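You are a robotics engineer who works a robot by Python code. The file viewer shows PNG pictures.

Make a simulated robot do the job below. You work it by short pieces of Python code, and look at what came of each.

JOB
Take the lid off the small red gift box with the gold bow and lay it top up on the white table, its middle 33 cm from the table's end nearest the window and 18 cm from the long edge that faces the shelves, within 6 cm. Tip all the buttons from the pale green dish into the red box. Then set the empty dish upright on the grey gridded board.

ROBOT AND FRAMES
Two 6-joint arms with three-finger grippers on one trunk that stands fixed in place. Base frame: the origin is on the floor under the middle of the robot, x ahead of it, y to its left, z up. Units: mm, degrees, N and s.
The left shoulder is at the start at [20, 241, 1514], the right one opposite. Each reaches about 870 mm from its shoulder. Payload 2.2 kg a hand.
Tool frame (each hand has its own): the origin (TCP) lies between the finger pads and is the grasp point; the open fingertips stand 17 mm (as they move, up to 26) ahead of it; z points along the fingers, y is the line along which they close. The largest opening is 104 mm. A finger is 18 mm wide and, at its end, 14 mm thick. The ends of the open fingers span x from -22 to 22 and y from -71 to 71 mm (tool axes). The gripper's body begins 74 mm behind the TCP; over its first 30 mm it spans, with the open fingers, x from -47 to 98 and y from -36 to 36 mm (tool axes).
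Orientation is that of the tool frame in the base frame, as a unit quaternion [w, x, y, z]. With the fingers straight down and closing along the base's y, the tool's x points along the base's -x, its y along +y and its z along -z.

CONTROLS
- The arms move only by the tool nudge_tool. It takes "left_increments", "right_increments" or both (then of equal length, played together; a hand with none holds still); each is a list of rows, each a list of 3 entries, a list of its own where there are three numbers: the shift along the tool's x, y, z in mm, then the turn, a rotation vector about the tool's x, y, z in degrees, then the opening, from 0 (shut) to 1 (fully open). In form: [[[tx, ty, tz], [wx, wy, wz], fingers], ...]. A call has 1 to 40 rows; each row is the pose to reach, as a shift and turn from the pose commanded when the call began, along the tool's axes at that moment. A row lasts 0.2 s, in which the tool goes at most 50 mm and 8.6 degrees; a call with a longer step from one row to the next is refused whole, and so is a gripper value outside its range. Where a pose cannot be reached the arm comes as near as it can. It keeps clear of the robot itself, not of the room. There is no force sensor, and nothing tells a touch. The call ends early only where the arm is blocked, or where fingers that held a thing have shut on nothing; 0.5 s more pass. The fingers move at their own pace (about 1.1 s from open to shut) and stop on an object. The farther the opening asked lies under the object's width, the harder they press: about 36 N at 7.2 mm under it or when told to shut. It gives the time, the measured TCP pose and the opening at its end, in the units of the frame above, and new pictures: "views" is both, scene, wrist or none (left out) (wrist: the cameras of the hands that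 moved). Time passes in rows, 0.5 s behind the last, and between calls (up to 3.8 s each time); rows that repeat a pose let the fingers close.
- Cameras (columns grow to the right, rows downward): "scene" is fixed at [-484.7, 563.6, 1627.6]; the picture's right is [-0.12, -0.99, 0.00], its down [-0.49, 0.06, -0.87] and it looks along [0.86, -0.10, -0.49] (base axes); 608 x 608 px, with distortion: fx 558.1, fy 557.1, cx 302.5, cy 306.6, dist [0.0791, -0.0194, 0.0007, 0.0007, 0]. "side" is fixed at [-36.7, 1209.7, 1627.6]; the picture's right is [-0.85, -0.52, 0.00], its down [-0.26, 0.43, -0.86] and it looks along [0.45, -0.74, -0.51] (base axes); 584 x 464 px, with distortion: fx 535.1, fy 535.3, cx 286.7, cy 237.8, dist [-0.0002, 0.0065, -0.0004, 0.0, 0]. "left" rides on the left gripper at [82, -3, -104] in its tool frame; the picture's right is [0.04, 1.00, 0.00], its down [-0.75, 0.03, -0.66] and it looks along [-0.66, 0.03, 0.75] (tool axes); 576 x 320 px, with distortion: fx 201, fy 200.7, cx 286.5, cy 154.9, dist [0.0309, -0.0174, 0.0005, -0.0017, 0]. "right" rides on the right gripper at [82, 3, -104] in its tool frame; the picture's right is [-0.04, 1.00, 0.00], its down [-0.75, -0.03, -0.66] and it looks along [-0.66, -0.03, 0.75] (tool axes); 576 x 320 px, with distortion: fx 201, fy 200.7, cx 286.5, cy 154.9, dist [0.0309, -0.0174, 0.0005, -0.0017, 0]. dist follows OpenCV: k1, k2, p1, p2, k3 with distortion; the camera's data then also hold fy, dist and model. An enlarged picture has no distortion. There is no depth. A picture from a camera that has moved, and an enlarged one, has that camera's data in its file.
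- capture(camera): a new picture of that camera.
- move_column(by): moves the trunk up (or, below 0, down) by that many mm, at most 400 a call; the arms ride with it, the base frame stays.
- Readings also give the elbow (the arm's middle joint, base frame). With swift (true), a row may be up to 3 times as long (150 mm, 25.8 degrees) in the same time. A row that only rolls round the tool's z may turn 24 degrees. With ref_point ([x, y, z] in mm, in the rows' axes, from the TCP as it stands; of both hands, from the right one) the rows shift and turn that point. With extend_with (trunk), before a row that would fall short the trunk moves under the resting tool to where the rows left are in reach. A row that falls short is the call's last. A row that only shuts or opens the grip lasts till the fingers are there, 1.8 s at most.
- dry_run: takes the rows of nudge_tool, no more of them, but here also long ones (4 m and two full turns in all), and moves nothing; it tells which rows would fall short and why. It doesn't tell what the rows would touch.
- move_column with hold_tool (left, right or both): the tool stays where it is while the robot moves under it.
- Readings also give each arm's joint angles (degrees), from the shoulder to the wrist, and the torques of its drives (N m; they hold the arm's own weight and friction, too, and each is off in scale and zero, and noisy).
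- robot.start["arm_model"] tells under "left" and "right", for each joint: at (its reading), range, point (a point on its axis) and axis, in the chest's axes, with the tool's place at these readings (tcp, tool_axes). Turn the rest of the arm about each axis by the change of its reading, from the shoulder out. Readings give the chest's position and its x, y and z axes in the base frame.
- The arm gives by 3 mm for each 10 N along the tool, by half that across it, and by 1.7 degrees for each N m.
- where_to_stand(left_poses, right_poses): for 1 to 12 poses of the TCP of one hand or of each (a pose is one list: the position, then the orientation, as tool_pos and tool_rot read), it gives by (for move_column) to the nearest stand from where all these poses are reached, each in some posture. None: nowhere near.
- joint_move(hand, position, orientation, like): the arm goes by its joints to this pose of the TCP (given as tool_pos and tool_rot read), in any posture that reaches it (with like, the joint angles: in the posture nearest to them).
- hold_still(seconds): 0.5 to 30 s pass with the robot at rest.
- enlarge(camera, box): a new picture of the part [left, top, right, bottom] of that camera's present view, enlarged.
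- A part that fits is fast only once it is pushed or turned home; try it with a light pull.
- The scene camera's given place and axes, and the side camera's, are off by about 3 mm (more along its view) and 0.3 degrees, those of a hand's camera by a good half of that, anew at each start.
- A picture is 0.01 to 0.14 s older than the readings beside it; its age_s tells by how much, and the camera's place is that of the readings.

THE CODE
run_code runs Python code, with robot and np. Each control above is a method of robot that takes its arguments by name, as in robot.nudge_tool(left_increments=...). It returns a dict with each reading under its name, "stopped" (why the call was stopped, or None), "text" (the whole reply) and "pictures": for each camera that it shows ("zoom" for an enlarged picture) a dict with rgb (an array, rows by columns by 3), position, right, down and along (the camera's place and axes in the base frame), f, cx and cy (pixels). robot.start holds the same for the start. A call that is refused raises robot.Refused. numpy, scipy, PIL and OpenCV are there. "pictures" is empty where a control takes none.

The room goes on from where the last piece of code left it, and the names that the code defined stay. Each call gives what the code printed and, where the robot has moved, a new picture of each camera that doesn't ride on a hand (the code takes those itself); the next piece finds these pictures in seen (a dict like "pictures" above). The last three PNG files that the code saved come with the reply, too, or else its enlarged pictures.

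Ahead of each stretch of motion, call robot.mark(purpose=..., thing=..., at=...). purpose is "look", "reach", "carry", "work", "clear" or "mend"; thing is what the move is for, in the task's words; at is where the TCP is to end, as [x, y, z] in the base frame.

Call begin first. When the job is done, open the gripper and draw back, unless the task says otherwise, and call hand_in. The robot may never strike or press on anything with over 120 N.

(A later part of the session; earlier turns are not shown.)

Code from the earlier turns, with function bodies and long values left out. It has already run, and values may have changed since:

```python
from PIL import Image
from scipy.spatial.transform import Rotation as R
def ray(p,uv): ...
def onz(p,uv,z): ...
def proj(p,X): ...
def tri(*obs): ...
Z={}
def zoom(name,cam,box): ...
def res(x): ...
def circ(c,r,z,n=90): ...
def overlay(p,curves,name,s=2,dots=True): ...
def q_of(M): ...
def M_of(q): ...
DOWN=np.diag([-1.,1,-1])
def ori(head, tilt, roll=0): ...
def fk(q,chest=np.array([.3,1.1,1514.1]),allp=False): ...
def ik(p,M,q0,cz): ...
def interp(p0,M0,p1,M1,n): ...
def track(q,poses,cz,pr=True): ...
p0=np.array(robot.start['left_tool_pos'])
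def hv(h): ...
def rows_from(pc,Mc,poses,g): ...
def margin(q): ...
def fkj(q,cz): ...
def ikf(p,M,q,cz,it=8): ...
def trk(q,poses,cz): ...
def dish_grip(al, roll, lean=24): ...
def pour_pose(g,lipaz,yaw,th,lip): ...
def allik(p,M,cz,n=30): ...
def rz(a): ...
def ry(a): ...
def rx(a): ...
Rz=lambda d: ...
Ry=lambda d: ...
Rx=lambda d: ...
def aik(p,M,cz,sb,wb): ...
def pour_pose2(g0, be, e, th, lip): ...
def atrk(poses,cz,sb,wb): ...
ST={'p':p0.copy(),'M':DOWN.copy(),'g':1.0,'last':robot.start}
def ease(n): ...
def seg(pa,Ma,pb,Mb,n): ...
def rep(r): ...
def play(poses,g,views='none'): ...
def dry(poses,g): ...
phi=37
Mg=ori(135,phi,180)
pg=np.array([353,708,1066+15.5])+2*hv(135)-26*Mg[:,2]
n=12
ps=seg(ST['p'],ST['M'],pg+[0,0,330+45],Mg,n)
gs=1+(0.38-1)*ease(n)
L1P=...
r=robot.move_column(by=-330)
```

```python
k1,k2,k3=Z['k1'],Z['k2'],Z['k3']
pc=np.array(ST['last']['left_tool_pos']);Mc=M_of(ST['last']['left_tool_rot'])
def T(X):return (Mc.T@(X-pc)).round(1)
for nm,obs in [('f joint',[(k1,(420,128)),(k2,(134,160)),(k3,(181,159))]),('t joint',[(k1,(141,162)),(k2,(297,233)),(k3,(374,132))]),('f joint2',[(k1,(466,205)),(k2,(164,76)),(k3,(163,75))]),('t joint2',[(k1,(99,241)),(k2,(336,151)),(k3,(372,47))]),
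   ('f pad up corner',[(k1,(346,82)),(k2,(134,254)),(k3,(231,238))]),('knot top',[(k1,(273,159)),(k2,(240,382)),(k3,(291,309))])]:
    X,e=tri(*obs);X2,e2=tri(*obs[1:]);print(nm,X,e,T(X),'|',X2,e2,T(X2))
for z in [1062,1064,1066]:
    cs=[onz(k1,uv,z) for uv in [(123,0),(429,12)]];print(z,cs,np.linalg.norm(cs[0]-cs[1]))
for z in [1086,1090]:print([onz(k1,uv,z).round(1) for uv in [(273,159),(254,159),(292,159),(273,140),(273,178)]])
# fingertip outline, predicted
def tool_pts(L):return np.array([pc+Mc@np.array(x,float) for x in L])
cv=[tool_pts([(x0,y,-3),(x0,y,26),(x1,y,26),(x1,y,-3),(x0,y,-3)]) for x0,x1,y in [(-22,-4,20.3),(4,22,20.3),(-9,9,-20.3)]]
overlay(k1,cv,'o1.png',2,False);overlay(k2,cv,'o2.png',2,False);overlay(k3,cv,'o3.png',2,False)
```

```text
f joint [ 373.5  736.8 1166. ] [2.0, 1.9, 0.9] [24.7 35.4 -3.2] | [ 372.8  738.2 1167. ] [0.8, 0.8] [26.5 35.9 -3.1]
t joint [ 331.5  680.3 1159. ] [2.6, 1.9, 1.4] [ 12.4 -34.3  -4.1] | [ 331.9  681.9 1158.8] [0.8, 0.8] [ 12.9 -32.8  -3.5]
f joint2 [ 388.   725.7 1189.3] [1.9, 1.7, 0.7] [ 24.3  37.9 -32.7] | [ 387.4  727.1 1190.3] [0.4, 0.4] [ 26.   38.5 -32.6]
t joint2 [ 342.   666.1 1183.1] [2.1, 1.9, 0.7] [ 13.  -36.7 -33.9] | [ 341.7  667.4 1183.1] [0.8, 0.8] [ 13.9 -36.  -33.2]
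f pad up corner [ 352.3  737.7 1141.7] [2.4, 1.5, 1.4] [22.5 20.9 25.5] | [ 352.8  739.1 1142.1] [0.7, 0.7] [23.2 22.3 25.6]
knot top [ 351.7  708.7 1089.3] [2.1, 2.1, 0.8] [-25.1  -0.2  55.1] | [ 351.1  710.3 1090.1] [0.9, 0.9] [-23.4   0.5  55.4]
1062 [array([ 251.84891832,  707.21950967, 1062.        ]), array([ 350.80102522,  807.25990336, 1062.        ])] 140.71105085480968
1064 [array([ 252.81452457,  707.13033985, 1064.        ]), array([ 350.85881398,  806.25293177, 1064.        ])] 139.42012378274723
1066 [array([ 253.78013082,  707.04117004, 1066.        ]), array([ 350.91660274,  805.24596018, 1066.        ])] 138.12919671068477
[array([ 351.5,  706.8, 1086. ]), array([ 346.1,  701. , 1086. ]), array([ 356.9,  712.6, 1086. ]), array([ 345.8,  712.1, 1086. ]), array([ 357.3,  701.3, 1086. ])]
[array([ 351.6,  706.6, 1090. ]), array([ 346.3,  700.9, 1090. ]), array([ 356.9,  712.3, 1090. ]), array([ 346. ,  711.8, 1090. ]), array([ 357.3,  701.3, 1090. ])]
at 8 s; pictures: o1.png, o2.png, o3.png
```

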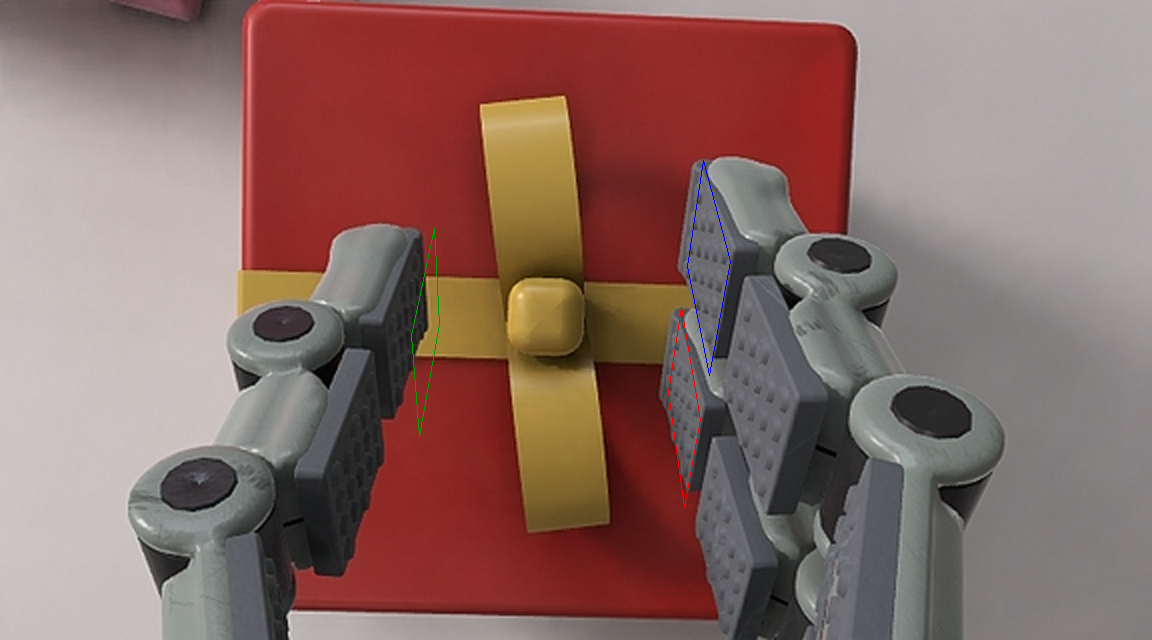

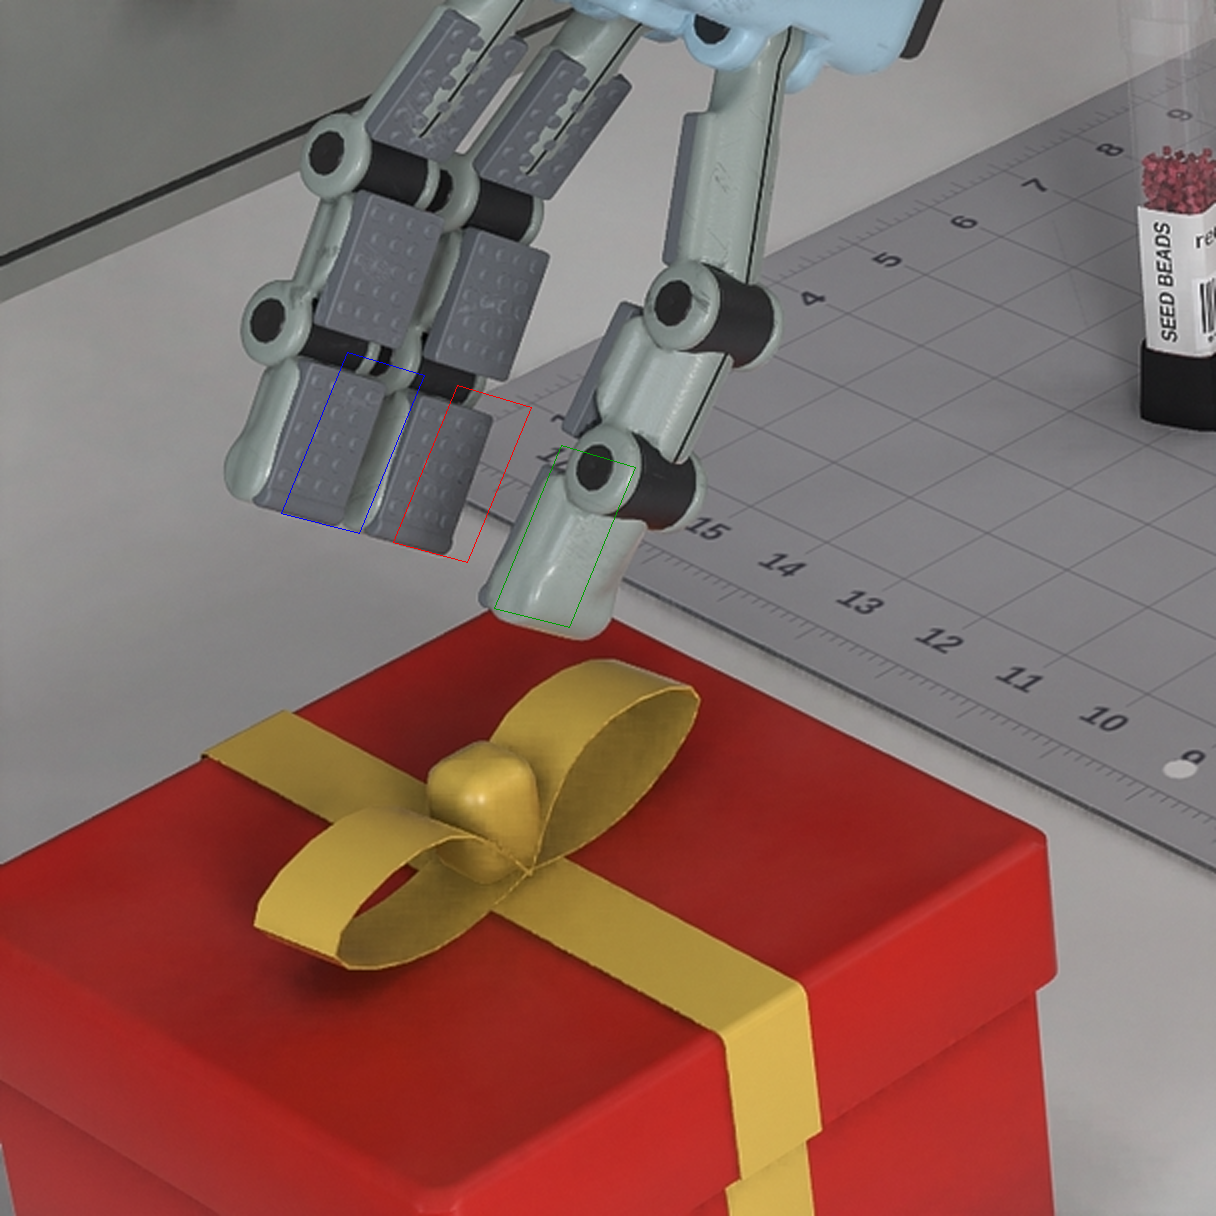

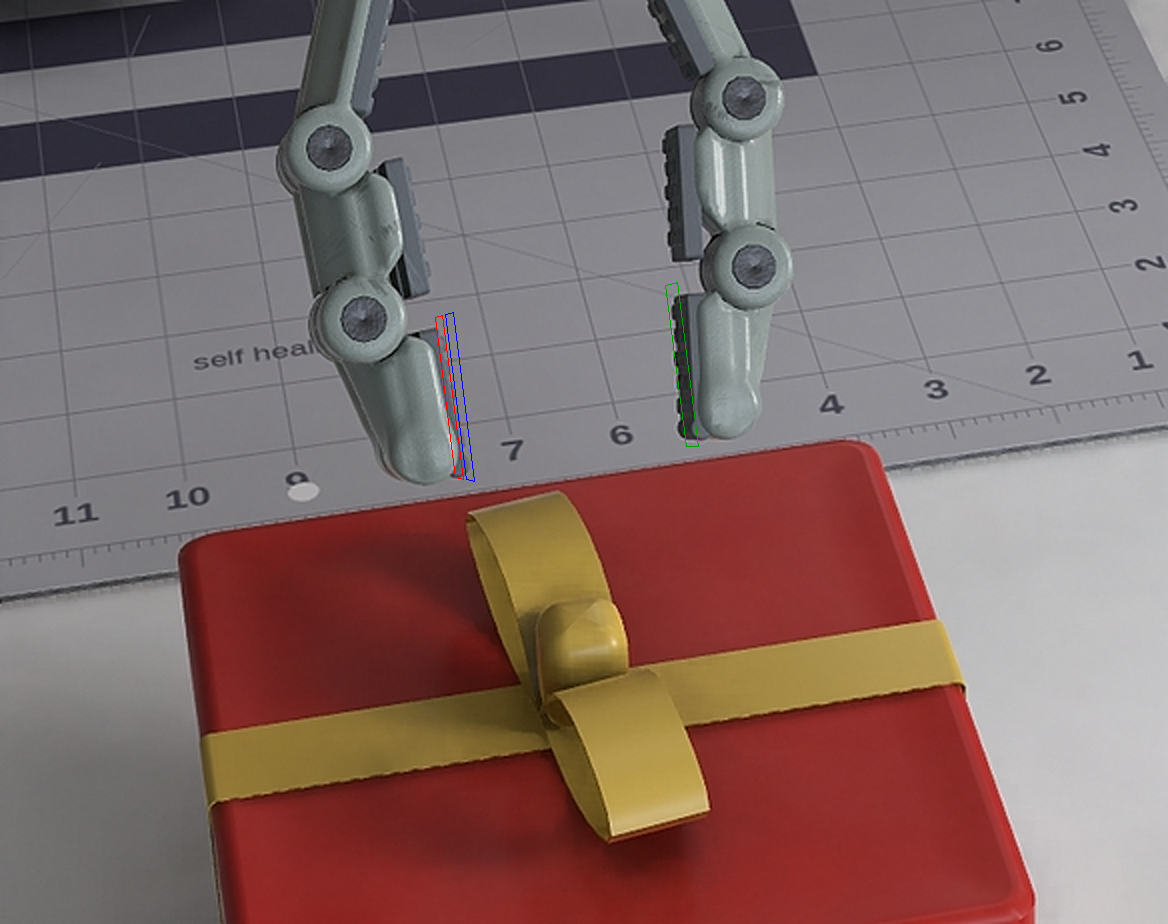

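```python
kz=zoom('kz','left',[254,105,314,155])
KN=np.array([351.5,708.5,0]);TG=np.array([512,870,0])
for phi in [31,33,35]:
  for short in [6,12]:
    Mg=ori(140,phi,180);Mp=ori(60,phi,180)
    pg=KN+[0,0,1066+2+22*np.sin(np.radians(phi))]+2*hv(140)-26*Mg[:,2]
    pp=TG+[0,0,997+14]-short*hv(53)+2*hv(60)-26*Mp[:,2]
    print(phi,short,round(np.linalg.norm(pp-212.2*Mp[:,2]-[38,240,1182])),end=' ')
    dry([(pg,Mg),(pg+[0,0,50],Mg),(pp+[0,0,115]-50*hv(45),Mp),(pp+[0,0,50]-8*hv(45),Mp),(pp,Mp)],.3)
```

```text
kz (320, 576, 3) {'position': array([ 357.1,  697.5, 1280. ]), 'right': array([0.6834, 0.7295, 0.0292]), 'down': array([ 0.7266, -0.6835,  0.0705]), 'along': array([ 0.0713, -0.027 , -0.9971]), 'f': 1286.2, 'cx': 303.7, 'cy': 319.3, 'age_s': 0.025}
31 6 664 every row is in reach
31 12 658 every row is in reach
33 6 656 every row is in reach
33 12 650 every row is in reach
35 6 649 every row is in reach
35 12 643 every row is in reach
at 8 s; pictures: scene, side, kz.png
```

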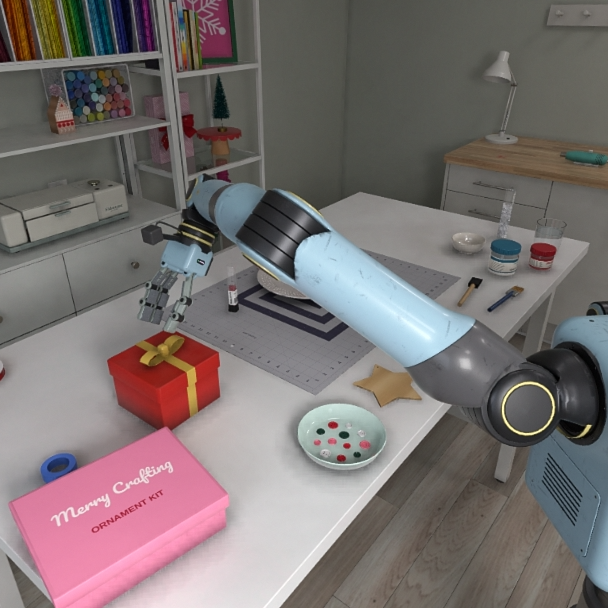

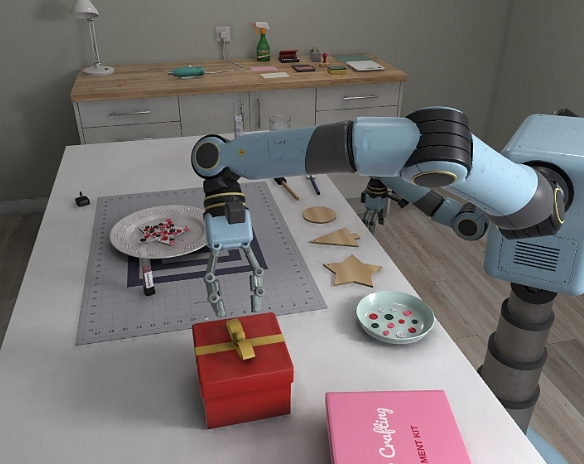

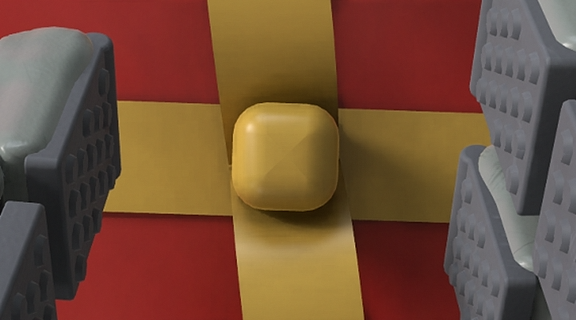

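```python
ST['p'],ST['M']=pc.copy(),Mc.copy()
phi=33;Mg=ori(135.5,phi,180)
pg=KN+[0,0,1066+2+22*np.sin(np.radians(phi))]+2*hv(135)-26*Mg[:,2]
robot.mark(purpose='reach',thing='lid of the red gift box (knot of its gold bow)',at=pg.round().tolist())
r=play(seg(ST['p'],ST['M'],pg,Mg,6),0.38+(0.29-.38)*ease(6))
k1=zoom('k1','left',[220,80,360,180]);k2=zoom('k2','scene',[125,310,205,390]);k3=zoom('k3','side',[195,295,285,370])
```

```text
t 9.6 stopped None pos [ 361.9  698.1 1100. ] err [ 1.7 -1.9 -1.8] [-0.19  0.35 -0.01] w 29.2 q [-21.2, 124.6, 0.0, 74.4, 101.9, -93.3, -54.8] tq [10.62, 13.82, -0.58, -7.13, -0.55, -0.71, 0.06] chest [18.7, -1.0, 1183.5]
k1 (320, 576, 3) {'position': array([ 350.7,  704.3, 1232.1]), 'right': array([0.6761, 0.7366, 0.0167]), 'down': array([ 0.7279, -0.6713,  0.1397]), 'along': array([ 0.1141, -0.0822, -0.9901]), 'f': 643.8, 'cx': 276.4, 'cy': 239.3, 'age_s': 0.029}
k2 (608, 608, 3) {'position': array([-484.7,  563.6, 1627.6]), 'right': array([-0.1158, -0.9933,  0.    ]), 'down': array([-0.4897,  0.0571, -0.87  ]), 'along': array([ 0.8641, -0.1007, -0.4931]), 'f': 4247.4, 'cx': 1344.2, 'cy': -25.5, 'age_s': 0.018}
k3 (462, 584, 3) {'position': array([ -36.7, 1209.7, 1627.6]), 'right': array([-0.8538, -0.5206,  0.    ]), 'down': array([-0.2629,  0.4312, -0.8631]), 'along': array([ 0.4493, -0.7369, -0.505 ]), 'f': 3296.8, 'cx': 579.8, 'cy': -352.5, 'age_s': 0.033}
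at 10 s; pictures: scene, side, k1.png, k2.png, k3.png
```

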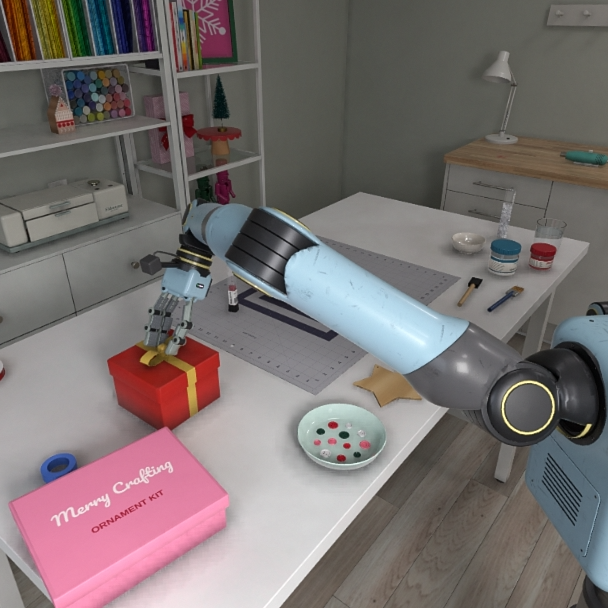

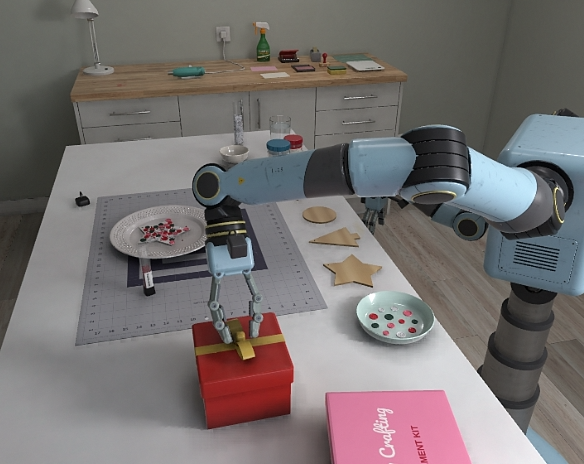

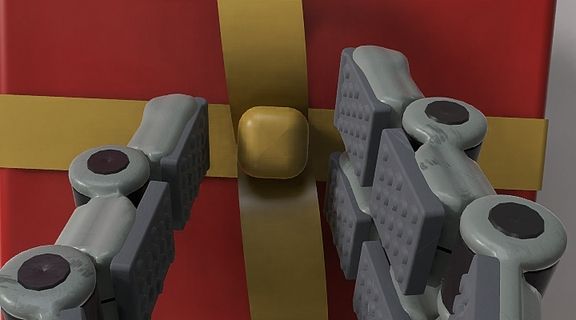

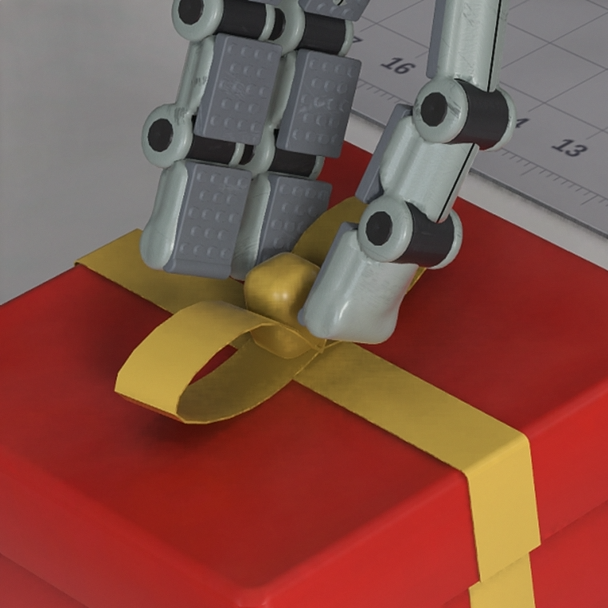

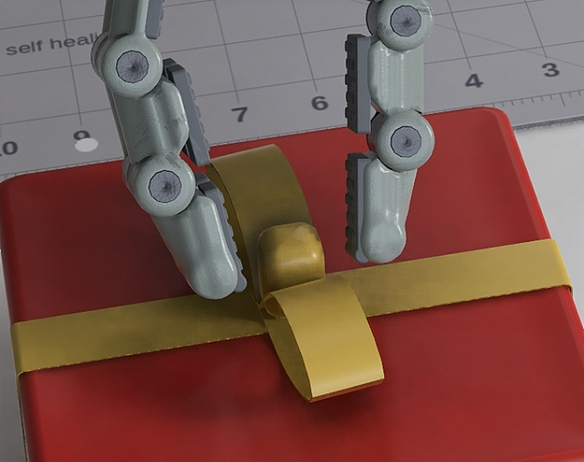

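```python
ST['p']=ST['p']+[1.7,-1.3,-1.3];ST['M']=R.from_rotvec(np.radians([-.22,.2,.05])).as_matrix()@ST['M']
t=pg+[0,0,-.5]
r=play([(t,Mg)]*3,[0.2,0,0])
k1=zoom('k1','left',[220,80,360,180]);k2=zoom('k2','scene',[125,310,205,390]);k3=zoom('k3','side',[195,295,285,370])
```

```text
t 10.6 stopped None pos [ 359.   701.9 1100.6] err [-1.2  1.9 -0.7] [-0.24 -0.14  0.05] w 17.9 q [-20.3, 123.9, 0.0, 74.5, 101.3, -93.5, -54.9] tq [10.35, 14.17, -0.58, -7.02, -0.58, -0.46, 0.06] chest [18.7, -1.0, 1183.5]
k1 (320, 576, 3) {'position': array([ 347.5,  707.1, 1232.8]), 'right': array([0.6755, 0.7371, 0.0196]), 'down': array([ 0.7272, -0.6705,  0.1468]), 'along': array([ 0.1213, -0.0849, -0.989 ]), 'f': 643.8, 'cx': 276.4, 'cy': 239.3, 'age_s': 0.043}
k2 (608, 608, 3) {'position': array([-484.7,  563.6, 1627.6]), 'right': array([-0.1158, -0.9933,  0.    ]), 'down': array([-0.4897,  0.0571, -0.87  ]), 'along': array([ 0.8641, -0.1007, -0.4931]), 'f': 4247.4, 'cx': 1344.2, 'cy': -25.5, 'age_s': 0.031}
k3 (462, 584, 3) {'position': array([ -36.7, 1209.7, 1627.6]), 'right': array([-0.8538, -0.5206,  0.    ]), 'down': array([-0.2629,  0.4312, -0.8631]), 'along': array([ 0.4493, -0.7369, -0.505 ]), 'f': 3296.8, 'cx': 579.8, 'cy': -352.5, 'age_s': 0.046}
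at 11 s; pictures: scene, side, k1.png, k2.png, k3.png
```

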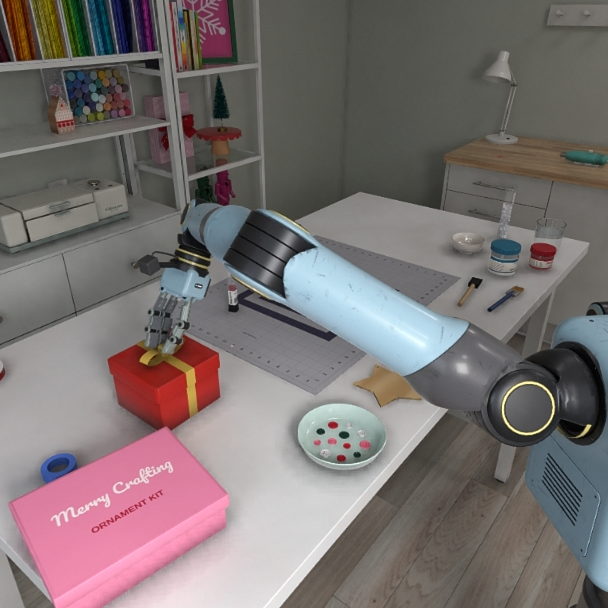

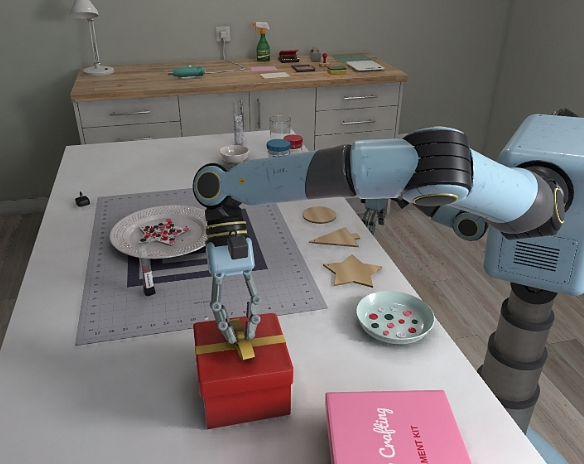

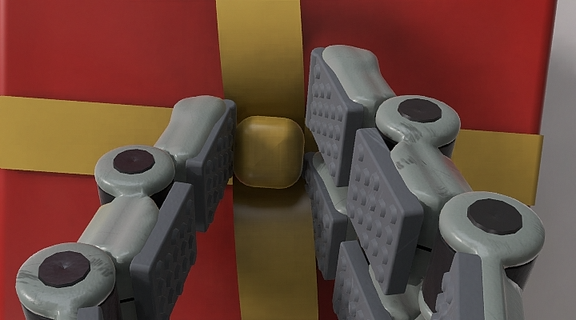

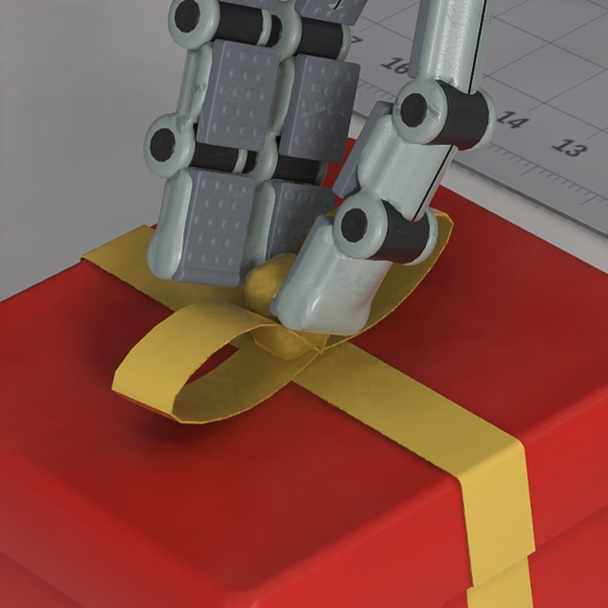

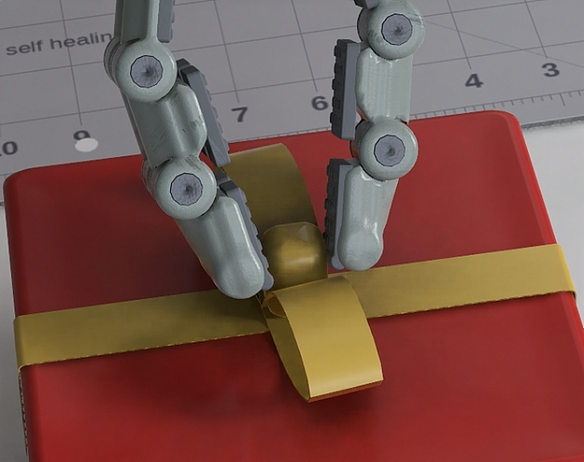

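```python
ST['p']=np.array(ST['last']['left_tool_pos']);PG=ST['p'].copy()
up=PG+[0,0,48]
robot.mark(purpose='carry',thing='lid of the red gift box',at=up.round().tolist())
ps=seg(PG,Mg,up,Mg,7);ps=[(p,Rz(.7)@M) for p,M in ps]
r=play(ps,0)
k1=zoom('k1','left',[170,50,410,220]);k2=zoom('k2','scene',[90,280,250,440]);k3=zoom('k3','side',[165,265,325,440])
```

```text
t 12.5 stopped None pos [ 361.4  698.6 1149.2] err [ 2.4 -3.3  0.6] [-0.04 -0.18  0.06] w 17.9 q [-18.4, 127.3, 0.0, 70.7, 103.7, -97.3, -58.4] tq [10.54, 13.96, -0.54, -7.53, -0.63, -0.62, 0.06] chest [18.8, -1.0, 1183.5]
k1 (320, 576, 3) {'position': array([ 348.4,  704.4, 1282.3]), 'right': array([0.6649, 0.7467, 0.022 ]), 'down': array([ 0.737 , -0.6604,  0.1436]), 'along': array([ 0.1217, -0.0792, -0.9894]), 'f': 379.8, 'cx': 280.7, 'cy': 197.1, 'age_s': 0.02}
k2 (608, 608, 3) {'position': array([-484.7,  563.6, 1627.6]), 'right': array([-0.1158, -0.9933,  0.    ]), 'down': array([-0.4897,  0.0571, -0.87  ]), 'along': array([ 0.8641, -0.1007, -0.4931]), 'f': 2126.9, 'cx': 804.4, 'cy': 101.5, 'age_s': 0.043}
k3 (462, 584, 3) {'position': array([ -36.7, 1209.7, 1627.6]), 'right': array([-0.8538, -0.5206,  0.    ]), 'down': array([-0.2629,  0.4312, -0.8631]), 'along': array([ 0.4493, -0.7369, -0.505 ]), 'f': 1412.3, 'cx': 401.9, 'cy': -71.7, 'age_s': 0.024}
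at 12 s; pictures: scene, side, k1.png, k2.png, k3.png
```

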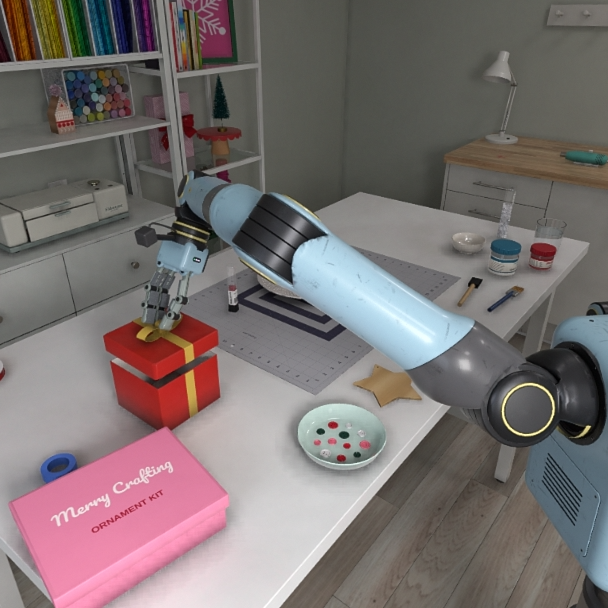

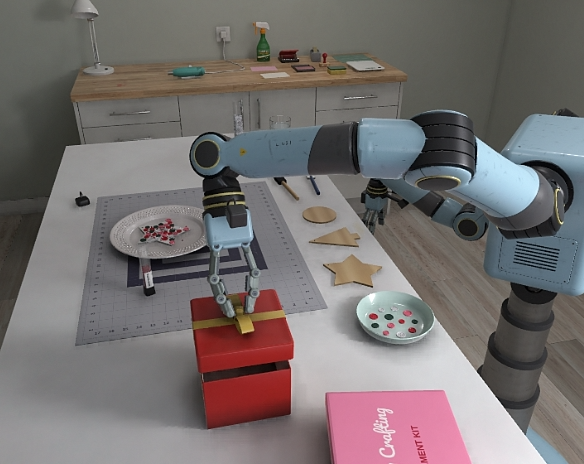

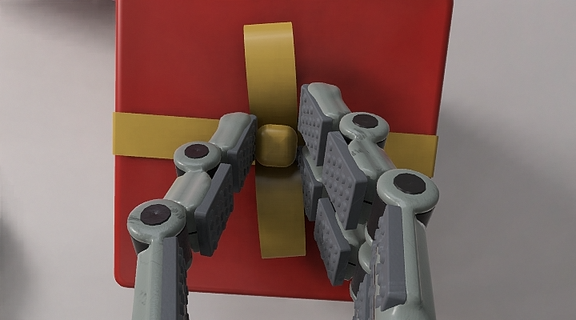

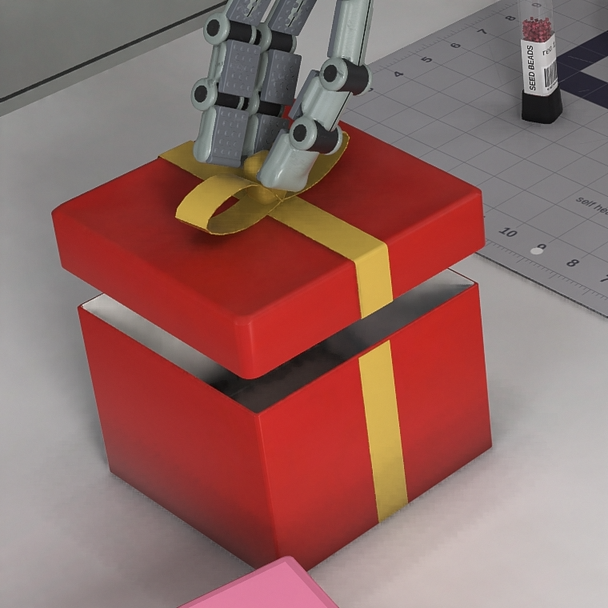

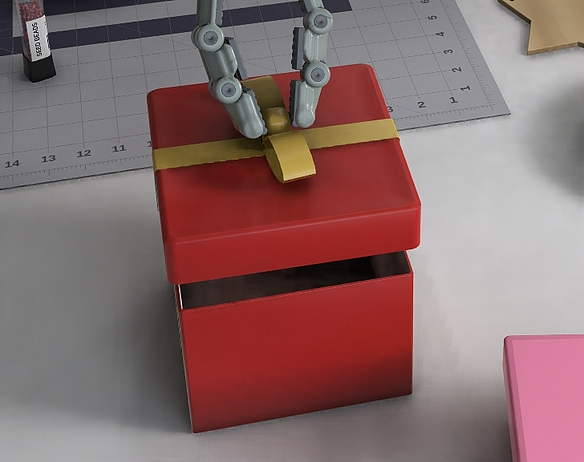

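```python
print('lid low',tri((k2,(250,380)),(k3,(420,247))),tri((k2,(62,266)),(k3,(169,286))),'top',tri((k2,(482,190)),(k3,(372,63))),tri((k2,(51,210)),(k3,(163,240))))
print('box rim',tri((k2,(258,413)),(k3,(413,273))),tri((k2,(78,307)),(k3,(179,311))))
ST['p']=np.array([360.2,700.0,1149.2])
kt=ST['M'].T@(np.array([351.8,708.3,0])-np.array([359,701.9,0]))
kn0=ST['p']+ST['M']@kt;kn1=TG-10*hv(53);kn1[2]=1030.5
n=24;ps=[]
def sm(t):t=np.clip(t,0,1);return t*t*(3-2*t)
for i in range(1,n+1):
    t=i/n;a_=sm(t/.78);b_=sm((t-.48)/.52);c_=sm(t/.62)
    M=Rz(-76*c_)@ST['M'];k=kn0+(kn1-kn0)*a_;k[2]=kn0[2]+(kn1[2]-kn0[2])*b_
    ps.append((k-M@kt,M))
    print(i,round((k[0]+k[1])/2**.5),round(k[2]-62.6),round(np.linalg.norm(ps[-1][0]-212.2*M[:,2]-[38,240,1182])),end=' | ')
if dry(ps,0):
    robot.mark(purpose='carry',thing='lid of the red gift box',at=ps[-1][0].round().tolist())
    r=play(ps,0,'wrist')
    Image.fromarray(r['pictures']['left']['rgb']).resize((1152,640),Image.LANCZOS).save('l1.png');L2P=r['pictures']['left']
    k2=zoom('k2','scene',[0,290,140,430]);k3=zoom('k3','side',[0,320,170,464])
```

```text
lid low (array([ 255.6,  711. , 1087. ]), [0.6, 0.6]) (array([ 353.8,  805.4, 1086.4]), [0.9, 0.9]) top (array([ 348. ,  614. , 1116.3]), [0.4, 0.4]) (array([ 354.6,  804.9, 1117. ]), [1.8, 1.8])
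box rim (array([ 260.1,  711. , 1065.8]), [0.3, 0.3]) (array([ 352.3,  801.4, 1065. ]), [1.4, 1.4])
1 751 1087 574 | 2 756 1087 573 | 3 764 1087 572 | 4 775 1087 571 | 5 787 1087 570 | 6 802 1087 570 | 7 818 1087 571 | 8 835 1087 575 | 9 852 1087 581 | 10 869 1087 589 | 11 887 1087 600 | 12 903 1086 612 | 13 919 1082 623 | 14 933 1074 634 | 15 945 1064 644 | 16 955 1052 651 | 17 962 1038 656 | 18 966 1024 659 | 19 967 1010 658 | 20 967 997 657 | 21 967 985 656 | 22 967 976 655 | 23 967 970 655 | 24 967 968 655 | every row is in reach
t 17.6 stopped None pos [ 500.8  855.2 1031.4] err [-0.7  1.7  0.9] [0.1  0.17 0.04] w 17.9 q [-59.6, 126.3, 0.0, 29.0, 147.6, -46.6, -160.7] tq [12.96, 8.33, -0.51, -12.27, 0.01, 1.32, 0.0] chest [18.7, -0.9, 1183.5]
k2 (608, 608, 3) {'position': array([-484.7,  563.6, 1627.6]), 'right': array([-0.1158, -0.9933,  0.    ]), 'down': array([-0.4897,  0.0571, -0.87  ]), 'along': array([ 0.8641, -0.1007, -0.4931]), 'f': 2442.7, 'cx': 1305.3, 'cy': 72.5, 'age_s': 0.027}
k3 (462, 584, 3) {'position': array([ -36.7, 1209.7, 1627.6]), 'right': array([-0.8538, -0.5206,  0.    ]), 'down': array([-0.2629,  0.4312, -0.8631]), 'along': array([ 0.4493, -0.7369, -0.505 ]), 'f': 1717.6, 'cx': 939.2, 'cy': -263.9, 'age_s': 0.042}
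at 18 s; pictures: scene, side, l1.png, k2.png, k3.png
```

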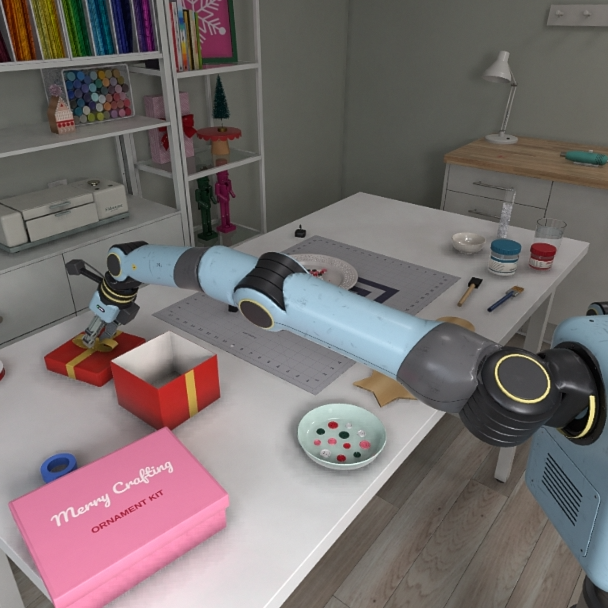

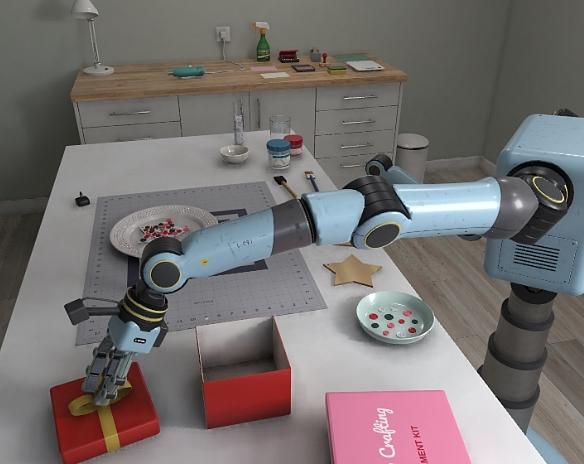

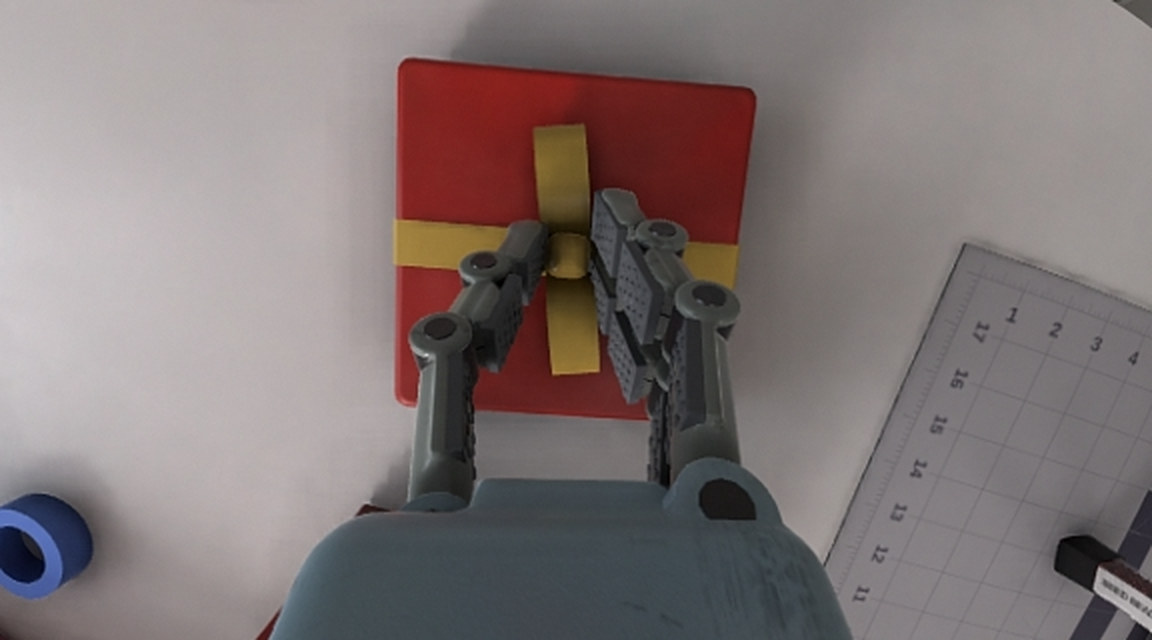

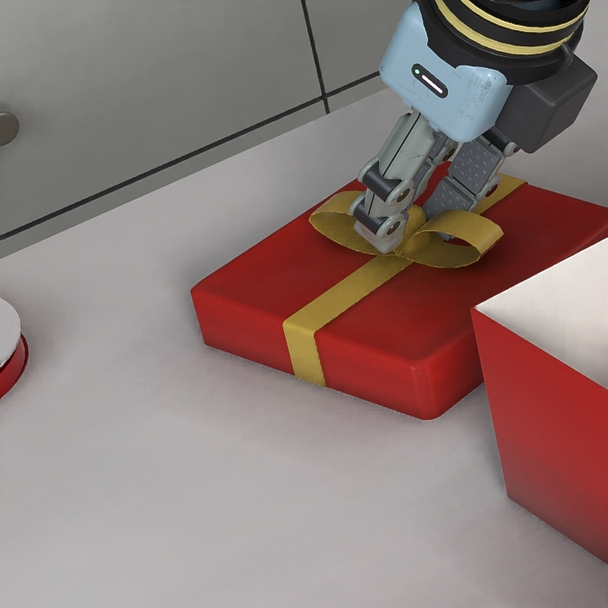

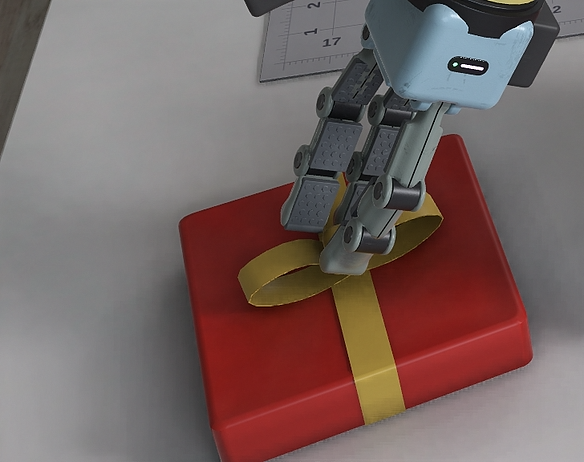

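```python
print('lid low',tri((k2,(430,420)),(k3,(532,361))),'top',tri((k2,(190,290)),(k3,(212,430))))
s2,i2=seen['scene'],seen['side']
b2=zoom('b2','scene',[95,310,235,450]);b3=zoom('b3','side',[175,300,315,440])
DC=np.array([205.2,417.3,992.]);BC=np.array([351.5,708.5,1065.])
def lipz(th):return np.interp(th,[0,12,25,55,85,130],[40,28,17,2,-10,-10])
def lipb(th):return np.interp(th,[0,60,120],[15,12,5])
g0=dish_grip(0,0);out=[]
for cz in [1500,1525,1545]:
 for al in [-75,-70,-65]:
  g=dish_grip(al,0)
  pre=[(DC+g[0]-70*g[1][:,2],g[1]),(DC+g[0],g[1]),(DC+g[0]+[0,0,25],g[1])]
  r=atrk(pre,cz,0,1)
  print(cz,al,r[0].round().tolist() if r else None)
 for be in [215,225,235,245]:
  for e0 in range(165,221,10):
   for de in range(0,81,20):
    ps=[]
    for th in np.arange(0,121,10):
        e=e0+de*th/120;ps.append(pour_pose2(g0,be,e,th,BC+[0,0,lipz(th)]-lipb(th)*hv(e)))
    r=atrk(ps,cz,0,1)
    if r:out.append((round(r[1]),cz,be,e0,de,round(r[2]),round(r[3]),round(r[4]),r[0][0].round().astype(int).tolist(),r[0][-1].round().astype(int).tolist()))
for o in sorted(out,key=lambda o:o[5]-8*min(o[0],14)+o[4]+max(0,o[6]-630)*3)[:30]:print(o)
```

```text
lid low (array([408.4, 844.1, 970. ]), [1.3, 1.3]) top (array([481. , 958.4, 998.3]), [1.5, 1.5])
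b2 (608, 608, 3) {'position': array([-484.7,  563.6, 1627.6]), 'right': array([-0.1158, -0.9933,  0.    ]), 'down': array([-0.4897,  0.0571, -0.87  ]), 'along': array([ 0.8641, -0.1007, -0.4931]), 'f': 2434.4, 'cx': 898.5, 'cy': -14.7, 'age_s': 0.027}
b3 (462, 584, 3) {'position': array([ -36.7, 1209.7, 1627.6]), 'right': array([-0.8538, -0.5206,  0.    ]), 'down': array([-0.2629,  0.4312, -0.8631]), 'along': array([ 0.4493, -0.7369, -0.505 ]), 'f': 1765.3, 'cx': 429.6, 'cy': -205.2, 'age_s': 0.042}
1500 -75 None
1500 -70 None
1500 -65 None
1525 -75 None
1525 -70 None
1525 -65 None
1545 -75 None
1545 -70 [[-16.0, -1.0, 121.0, -26.0, -112.0, -168.0], [-18.0, 5.0, 111.0, -18.0, -101.0, -161.0], [-18.0, 6.0, 116.0, -18.0, -106.0, -162.0]]
1545 -65 [[-13.0, 1.0, 119.0, -23.0, -115.0, -163.0], [-16.0, 6.0, 109.0, -16.0, -104.0, -156.0], [-16.0, 7.0, 114.0, -16.0, -108.0, -157.0]]
(0, 1545, 225, 165, 80, 591, 629, 1116, [38, 32, 48, 1, -94, -172], [0, 23, 74, -82, -80, -20])
(3, 1500, 235, 185, 60, 553, 658, 1097, [56, 33, 25, -6, -90, -169], [2, 23, 76, -83, -83, -34])
(5, 1500, 225, 175, 80, 579, 650, 1116, [51, 32, 33, -4, -95, -167], [7, 23, 74, -79, -88, -30])
(3, 1500, 235, 185, 80, 543, 658, 1097, [56, 33, 25, -6, -90, -169], [24, 20, 46, -85, -95, -31])
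(5, 1525, 225, 175, 80, 584, 658, 1116, [54, 31, 25, -5, -88, -167], [8, 22, 68, -81, -87, -25])
(3, 1500, 235, 185, 40, 615, 658, 1097, [56, 33, 25, -6, -90, -169], [-16, 31, 90, -81, -71, -24])
(0, 1545, 225, 165, 60, 659, 629, 1116, [38, 32, 48, 1, -94, -172], [-18, 30, 87, -83, -68, -10])
(5, 1525, 225, 175, 60, 633, 658, 1116, [54, 31, 25, -5, -88, -167], [-11, 28, 86, -79, -74, -20])
(7, 1545, 215, 165, 80, 661, 655, 1132, [50, 30, 28, -4, -89, -165], [-6, 25, 81, -77, -78, -14])
(4, 1525, 215, 165, 80, 699, 648, 1132, [48, 31, 35, -3, -94, -165], [-7, 27, 86, -75, -79, -17])
at 18 s; pictures: b2.png, b3.png
```

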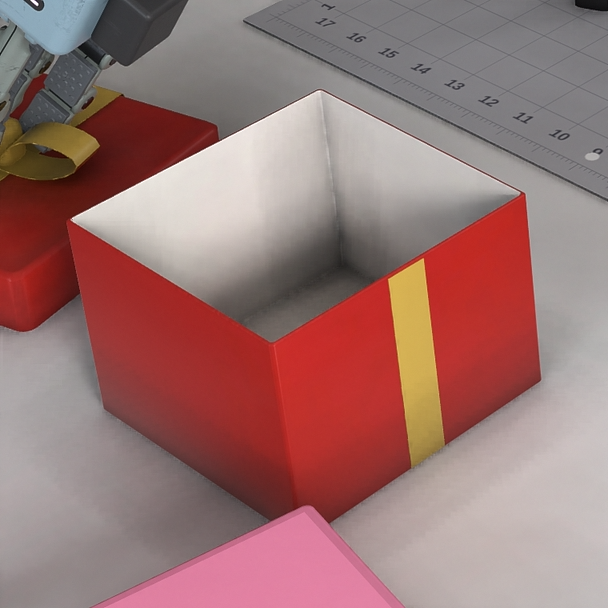

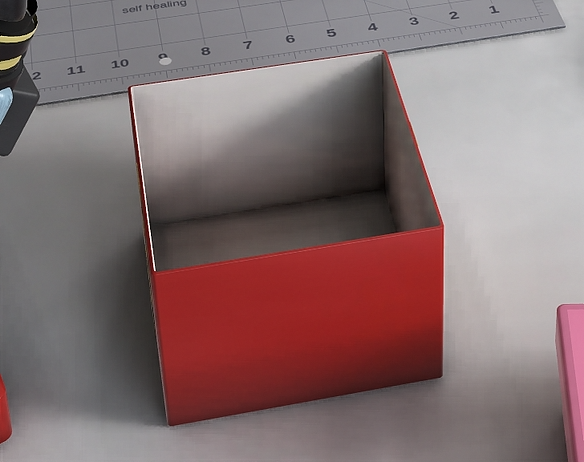

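```python
cs=[tri((b2,u),(b3,v)) for u,v in [((322,89),(129,86)),((526,193),(386,50)),((275,345),(444,226)),((67,220),(153,273))]];print(cs,np.mean([c[0] for c in cs],0))
g0=dish_grip(0,1);out=[]
for cz in [1484,1514,1540]:
 for al in [-110,-100,-90,-80]:
  g=dish_grip(al,1)
  pre=[(DC+g[0]-70*g[1][:,2],g[1]),(DC+g[0],g[1]),(DC+g[0]+[0,0,50],g[1]),(np.array([495,438,994])+g[0],g[1]),(np.array([495,438,994])+g[0]-80*g[1][:,2],g[1])]
  print(cz,al,[(lambda r:r[0].round().astype(int).tolist() if r else None)(aik(p,M,cz,0,1)) for p,M in pre])
 for be in [215,225,235,245]:
  for e0 in range(135,221,10):
   for de in range(20,101,20):
    ps=[]
    for th in np.arange(0,121,10):
        e=e0+de*th/120;ps.append(pour_pose2(g0,be,e,th,BC+[0,0,lipz(th)]-lipb(th)*hv(e)))
    r=atrk(ps,cz,0,1)
    if r:out.append((round(r[1]),cz,be,e0,de,round(r[2]),round(r[3]),round(r[4]),r[0][0].round().astype(int).tolist(),r[0][-1].round().astype(int).tolist()))
for o in sorted(out,key=lambda o:o[5]-8*min(o[0],14)+o[4]+max(0,o[6]-630)*3)[:30]:print(o)
```

```text
[(array([ 441.6,  708.9, 1064.7]), [1.0, 1.0]), (array([ 349. ,  619.2, 1065. ]), [0.5, 0.5]), (array([ 260.1,  710.3, 1064.6]), [0.6, 0.6]), (array([ 351.3,  801.2, 1065.7]), [1.2, 1.2])] [ 350.5  709.9 1065. ]
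1484 -110 [[-39, -2, 146, -24, -97, -27], [-39, 9, 134, -16, -89, -15], [-38, 12, 142, -14, -98, -15], [12, 7, 90, -16, -94, -23], [14, 2, 103, -21, -107, -28]]
1484 -100 [[-32, -7, 143, -30, -102, -22], [-33, 6, 131, -19, -95, -9], [-32, 7, 140, -18, -105, -11], [17, 5, 84, -19, -96, -14], [19, 1, 95, -24, -108, -19]]
1484 -90 [[-25, -7, 139, -32, -109, -15], [-28, 4, 129, -21, -101, -2], [-26, 6, 137, -20, -110, -5], [22, 4, 77, -20, -98, -5], [24, 0, 87, -25, -110, -9]]
1484 -80 [[-19, -5, 134, -32, -116, -6], [-22, 5, 125, -20, -107, 6], [-20, 6, 133, -20, -116, 3], [27, 4, 69, -20, -99, 5], [30, 1, 78, -25, -110, 1]]
1514 -110 [[-40, -2, 141, -24, -91, -24], [-38, 8, 128, -17, -84, -14], [-39, 10, 137, -16, -93, -15], [12, 6, 85, -16, -89, -22], [12, 2, 99, -21, -102, -26]]
1514 -100 [[-33, -6, 138, -28, -97, -19], [-33, 5, 126, -20, -90, -8], [-33, 6, 135, -19, -99, -10], [17, 5, 79, -19, -91, -12], [17, 1, 92, -24, -104, -17]]
1514 -90 [[-27, -6, 134, -30, -104, -11], [-28, 4, 123, -21, -96, 0], [-27, 5, 132, -20, -105, -3], [22, 4, 72, -20, -93, -3], [23, 0, 84, -25, -105, -7]]
1514 -80 [[-20, -4, 130, -30, -111, -2], [-23, 4, 120, -20, -102, 8], [-22, 5, 129, -20, -110, 5], [28, 4, 63, -20, -94, 7], [29, 1, 74, -24, -106, 4]]
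1540 -110 [[-40, -2, 136, -24, -87, -22], [-38, 7, 123, -18, -79, -13], [-39, 9, 133, -16, -88, -14], [12, 6, 81, -17, -84, -20], [11, 2, 96, -21, -98, -25]]
1540 -100 [[-34, -5, 133, -27, -93, -16], [-33, 4, 121, -20, -85, -6], [-33, 5, 130, -19, -94, -9], [17, 5, 74, -19, -87, -11], [16, 1, 88, -23, -100, -15]]
1540 -90 [[-28, -5, 130, -29, -100, -8], [-28, 3, 119, -21, -91, 1], [-28, 4, 128, -21, -100, -2], [22, 4, 66, -20, -88, -1], [22, 0, 80, -24, -101, -5]]
1540 -80 [[-21, -4, 126, -29, -106, 1], [-23, 4, 115, -20, -97, 10], [-23, 5, 124, -20, -106, 7], [28, 4, 57, -20, -89, 9], [29, 0, 70, -24, -102, 5]]
(16, 1484, 245, 185, 60, 508, 626, 1076, [43, 36, 49, 1, -99, 4], [6, 23, 70, -87, -85, 139])
(21, 1514, 245, 185, 60, 512, 635, 1076, [43, 34, 44, 0, -94, 5], [8, 21, 62, -89, -84, 145])
(16, 1484, 245, 185, 40, 556, 626, 1076, [43, 36, 49, 1, -99, 4], [-12, 29, 87, -85, -73, 147])
(19, 1540, 245, 175, 60, 536, 610, 1076, [32, 34, 57, 5, -94, 0], [1, 21, 65, -92, -78, 153])
(17, 1514, 245, 175, 60, 537, 601, 1076, [32, 36, 61, 6, -98, 0], [-1, 23, 72, -89, -78, 147])
(20, 1514, 245, 185, 40, 547, 635, 1076, [43, 34, 44, 0, -94, 5], [-10, 26, 80, -89, -72, 152])
(13, 1484, 245, 175, 80, 515, 611, 1076, [33, 37, 64, 7, -102, -1], [17, 21, 56, -88, -91, 140])
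(17, 1514, 245, 175, 80, 524, 631, 1076, [32, 36, 61, 6, -98, 0], [20, 19, 46, -89, -91, 147])
(13, 1484, 245, 175, 60, 547, 591, 1076, [33, 37, 64, 7, -102, -1], [-3, 25, 80, -86, -79, 142])
(18, 1514, 235, 175, 80, 539, 627, 1097, [41, 34, 48, 1, -97, 6], [13, 21, 60, -85, -89, 149])
(16, 1514, 245, 165, 80, 540, 598, 1076, [24, 38, 73, 11, -99, -4], [8, 21, 62, -89, -84, 145])
(20, 1540, 245, 165, 80, 542, 617, 1076, [23, 36, 70, 9, -95, -4], [11, 19, 54, -92, -84, 151])
(18, 1540, 245, 185, 60, 522, 644, 1076, [44, 33, 38, -1, -89, 5], [11, 19, 54, -92, -84, 151])
(13, 1484, 235, 175, 80, 538, 618, 1097, [41, 35, 53, 2, -102, 5], [11, 22, 68, -83, -89, 143])
(18, 1514, 235, 175, 60, 569, 627, 1097, [41, 34, 48, 1, -97, 6], [-6, 25, 81, -83, -76, 152])
(15, 1540, 245, 165, 60, 569, 576, 1076, [23, 36, 70, 9, -95, -4], [-8, 24, 73, -93, -72, 157])
(15, 1540, 245, 185, 40, 548, 644, 1076, [44, 33, 38, -1, -89, 5], [-8, 24, 73, -93, -72, 157])
(18, 1540, 235, 165, 80, 559, 601, 1097, [30, 34, 61, 5, -96, 2], [5, 21, 65, -87, -82, 154])
(15, 1540, 235, 175, 60, 564, 636, 1097, [41, 32, 43, 0, -92, 7], [-5, 24, 75, -87, -75, 157])
(17, 1540, 235, 175, 80, 545, 636, 1097, [41, 32, 43, 0, -92, 7], [16, 19, 52, -87, -88, 155])
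(12, 1484, 245, 165, 80, 548, 576, 1076, [24, 40, 77, 12, -103, -5], [6, 23, 70, -87, -85, 139])
(15, 1514, 235, 165, 80, 564, 591, 1097, [30, 35, 64, 6, -100, 1], [3, 23, 72, -84, -82, 149])
(16, 1514, 245, 165, 60, 587, 566, 1076, [24, 38, 73, 11, -99, -4], [-10, 26, 80, -89, -72, 152])
(19, 1540, 245, 155, 80, 567, 589, 1076, [15, 39, 81, 14, -95, -8], [1, 21, 65, -92, -78, 153])
(15, 1484, 245, 185, 80, 516, 648, 1076, [43, 36, 49, 1, -99, 4], [31, 20, 35, -88, -97, 145])
(12, 1514, 245, 175, 40, 600, 601, 1076, [32, 36, 61, 6, -98, 0], [-18, 31, 84, -91, -67, 160])
(16, 1514, 245, 155, 80, 581, 569, 1076, [15, 41, 84, 16, -98, -8], [-1, 23, 72, -89, -78, 147])
(17, 1514, 245, 155, 100, 558, 631, 1076, [15, 41, 84, 16, -98, -8], [20, 19, 46, -89, -91, 147])
(12, 1484, 235, 175, 60, 592, 618, 1097, [41, 35, 53, 2, -102, 5], [-8, 28, 88, -80, -77, 147])
(13, 1484, 245, 155, 100, 560, 611, 1076, [16, 43, 87, 18, -102, -8], [17, 21, 56, -88, -91, 140])
at 18 s; pictures: none, as the robot has not moved
```

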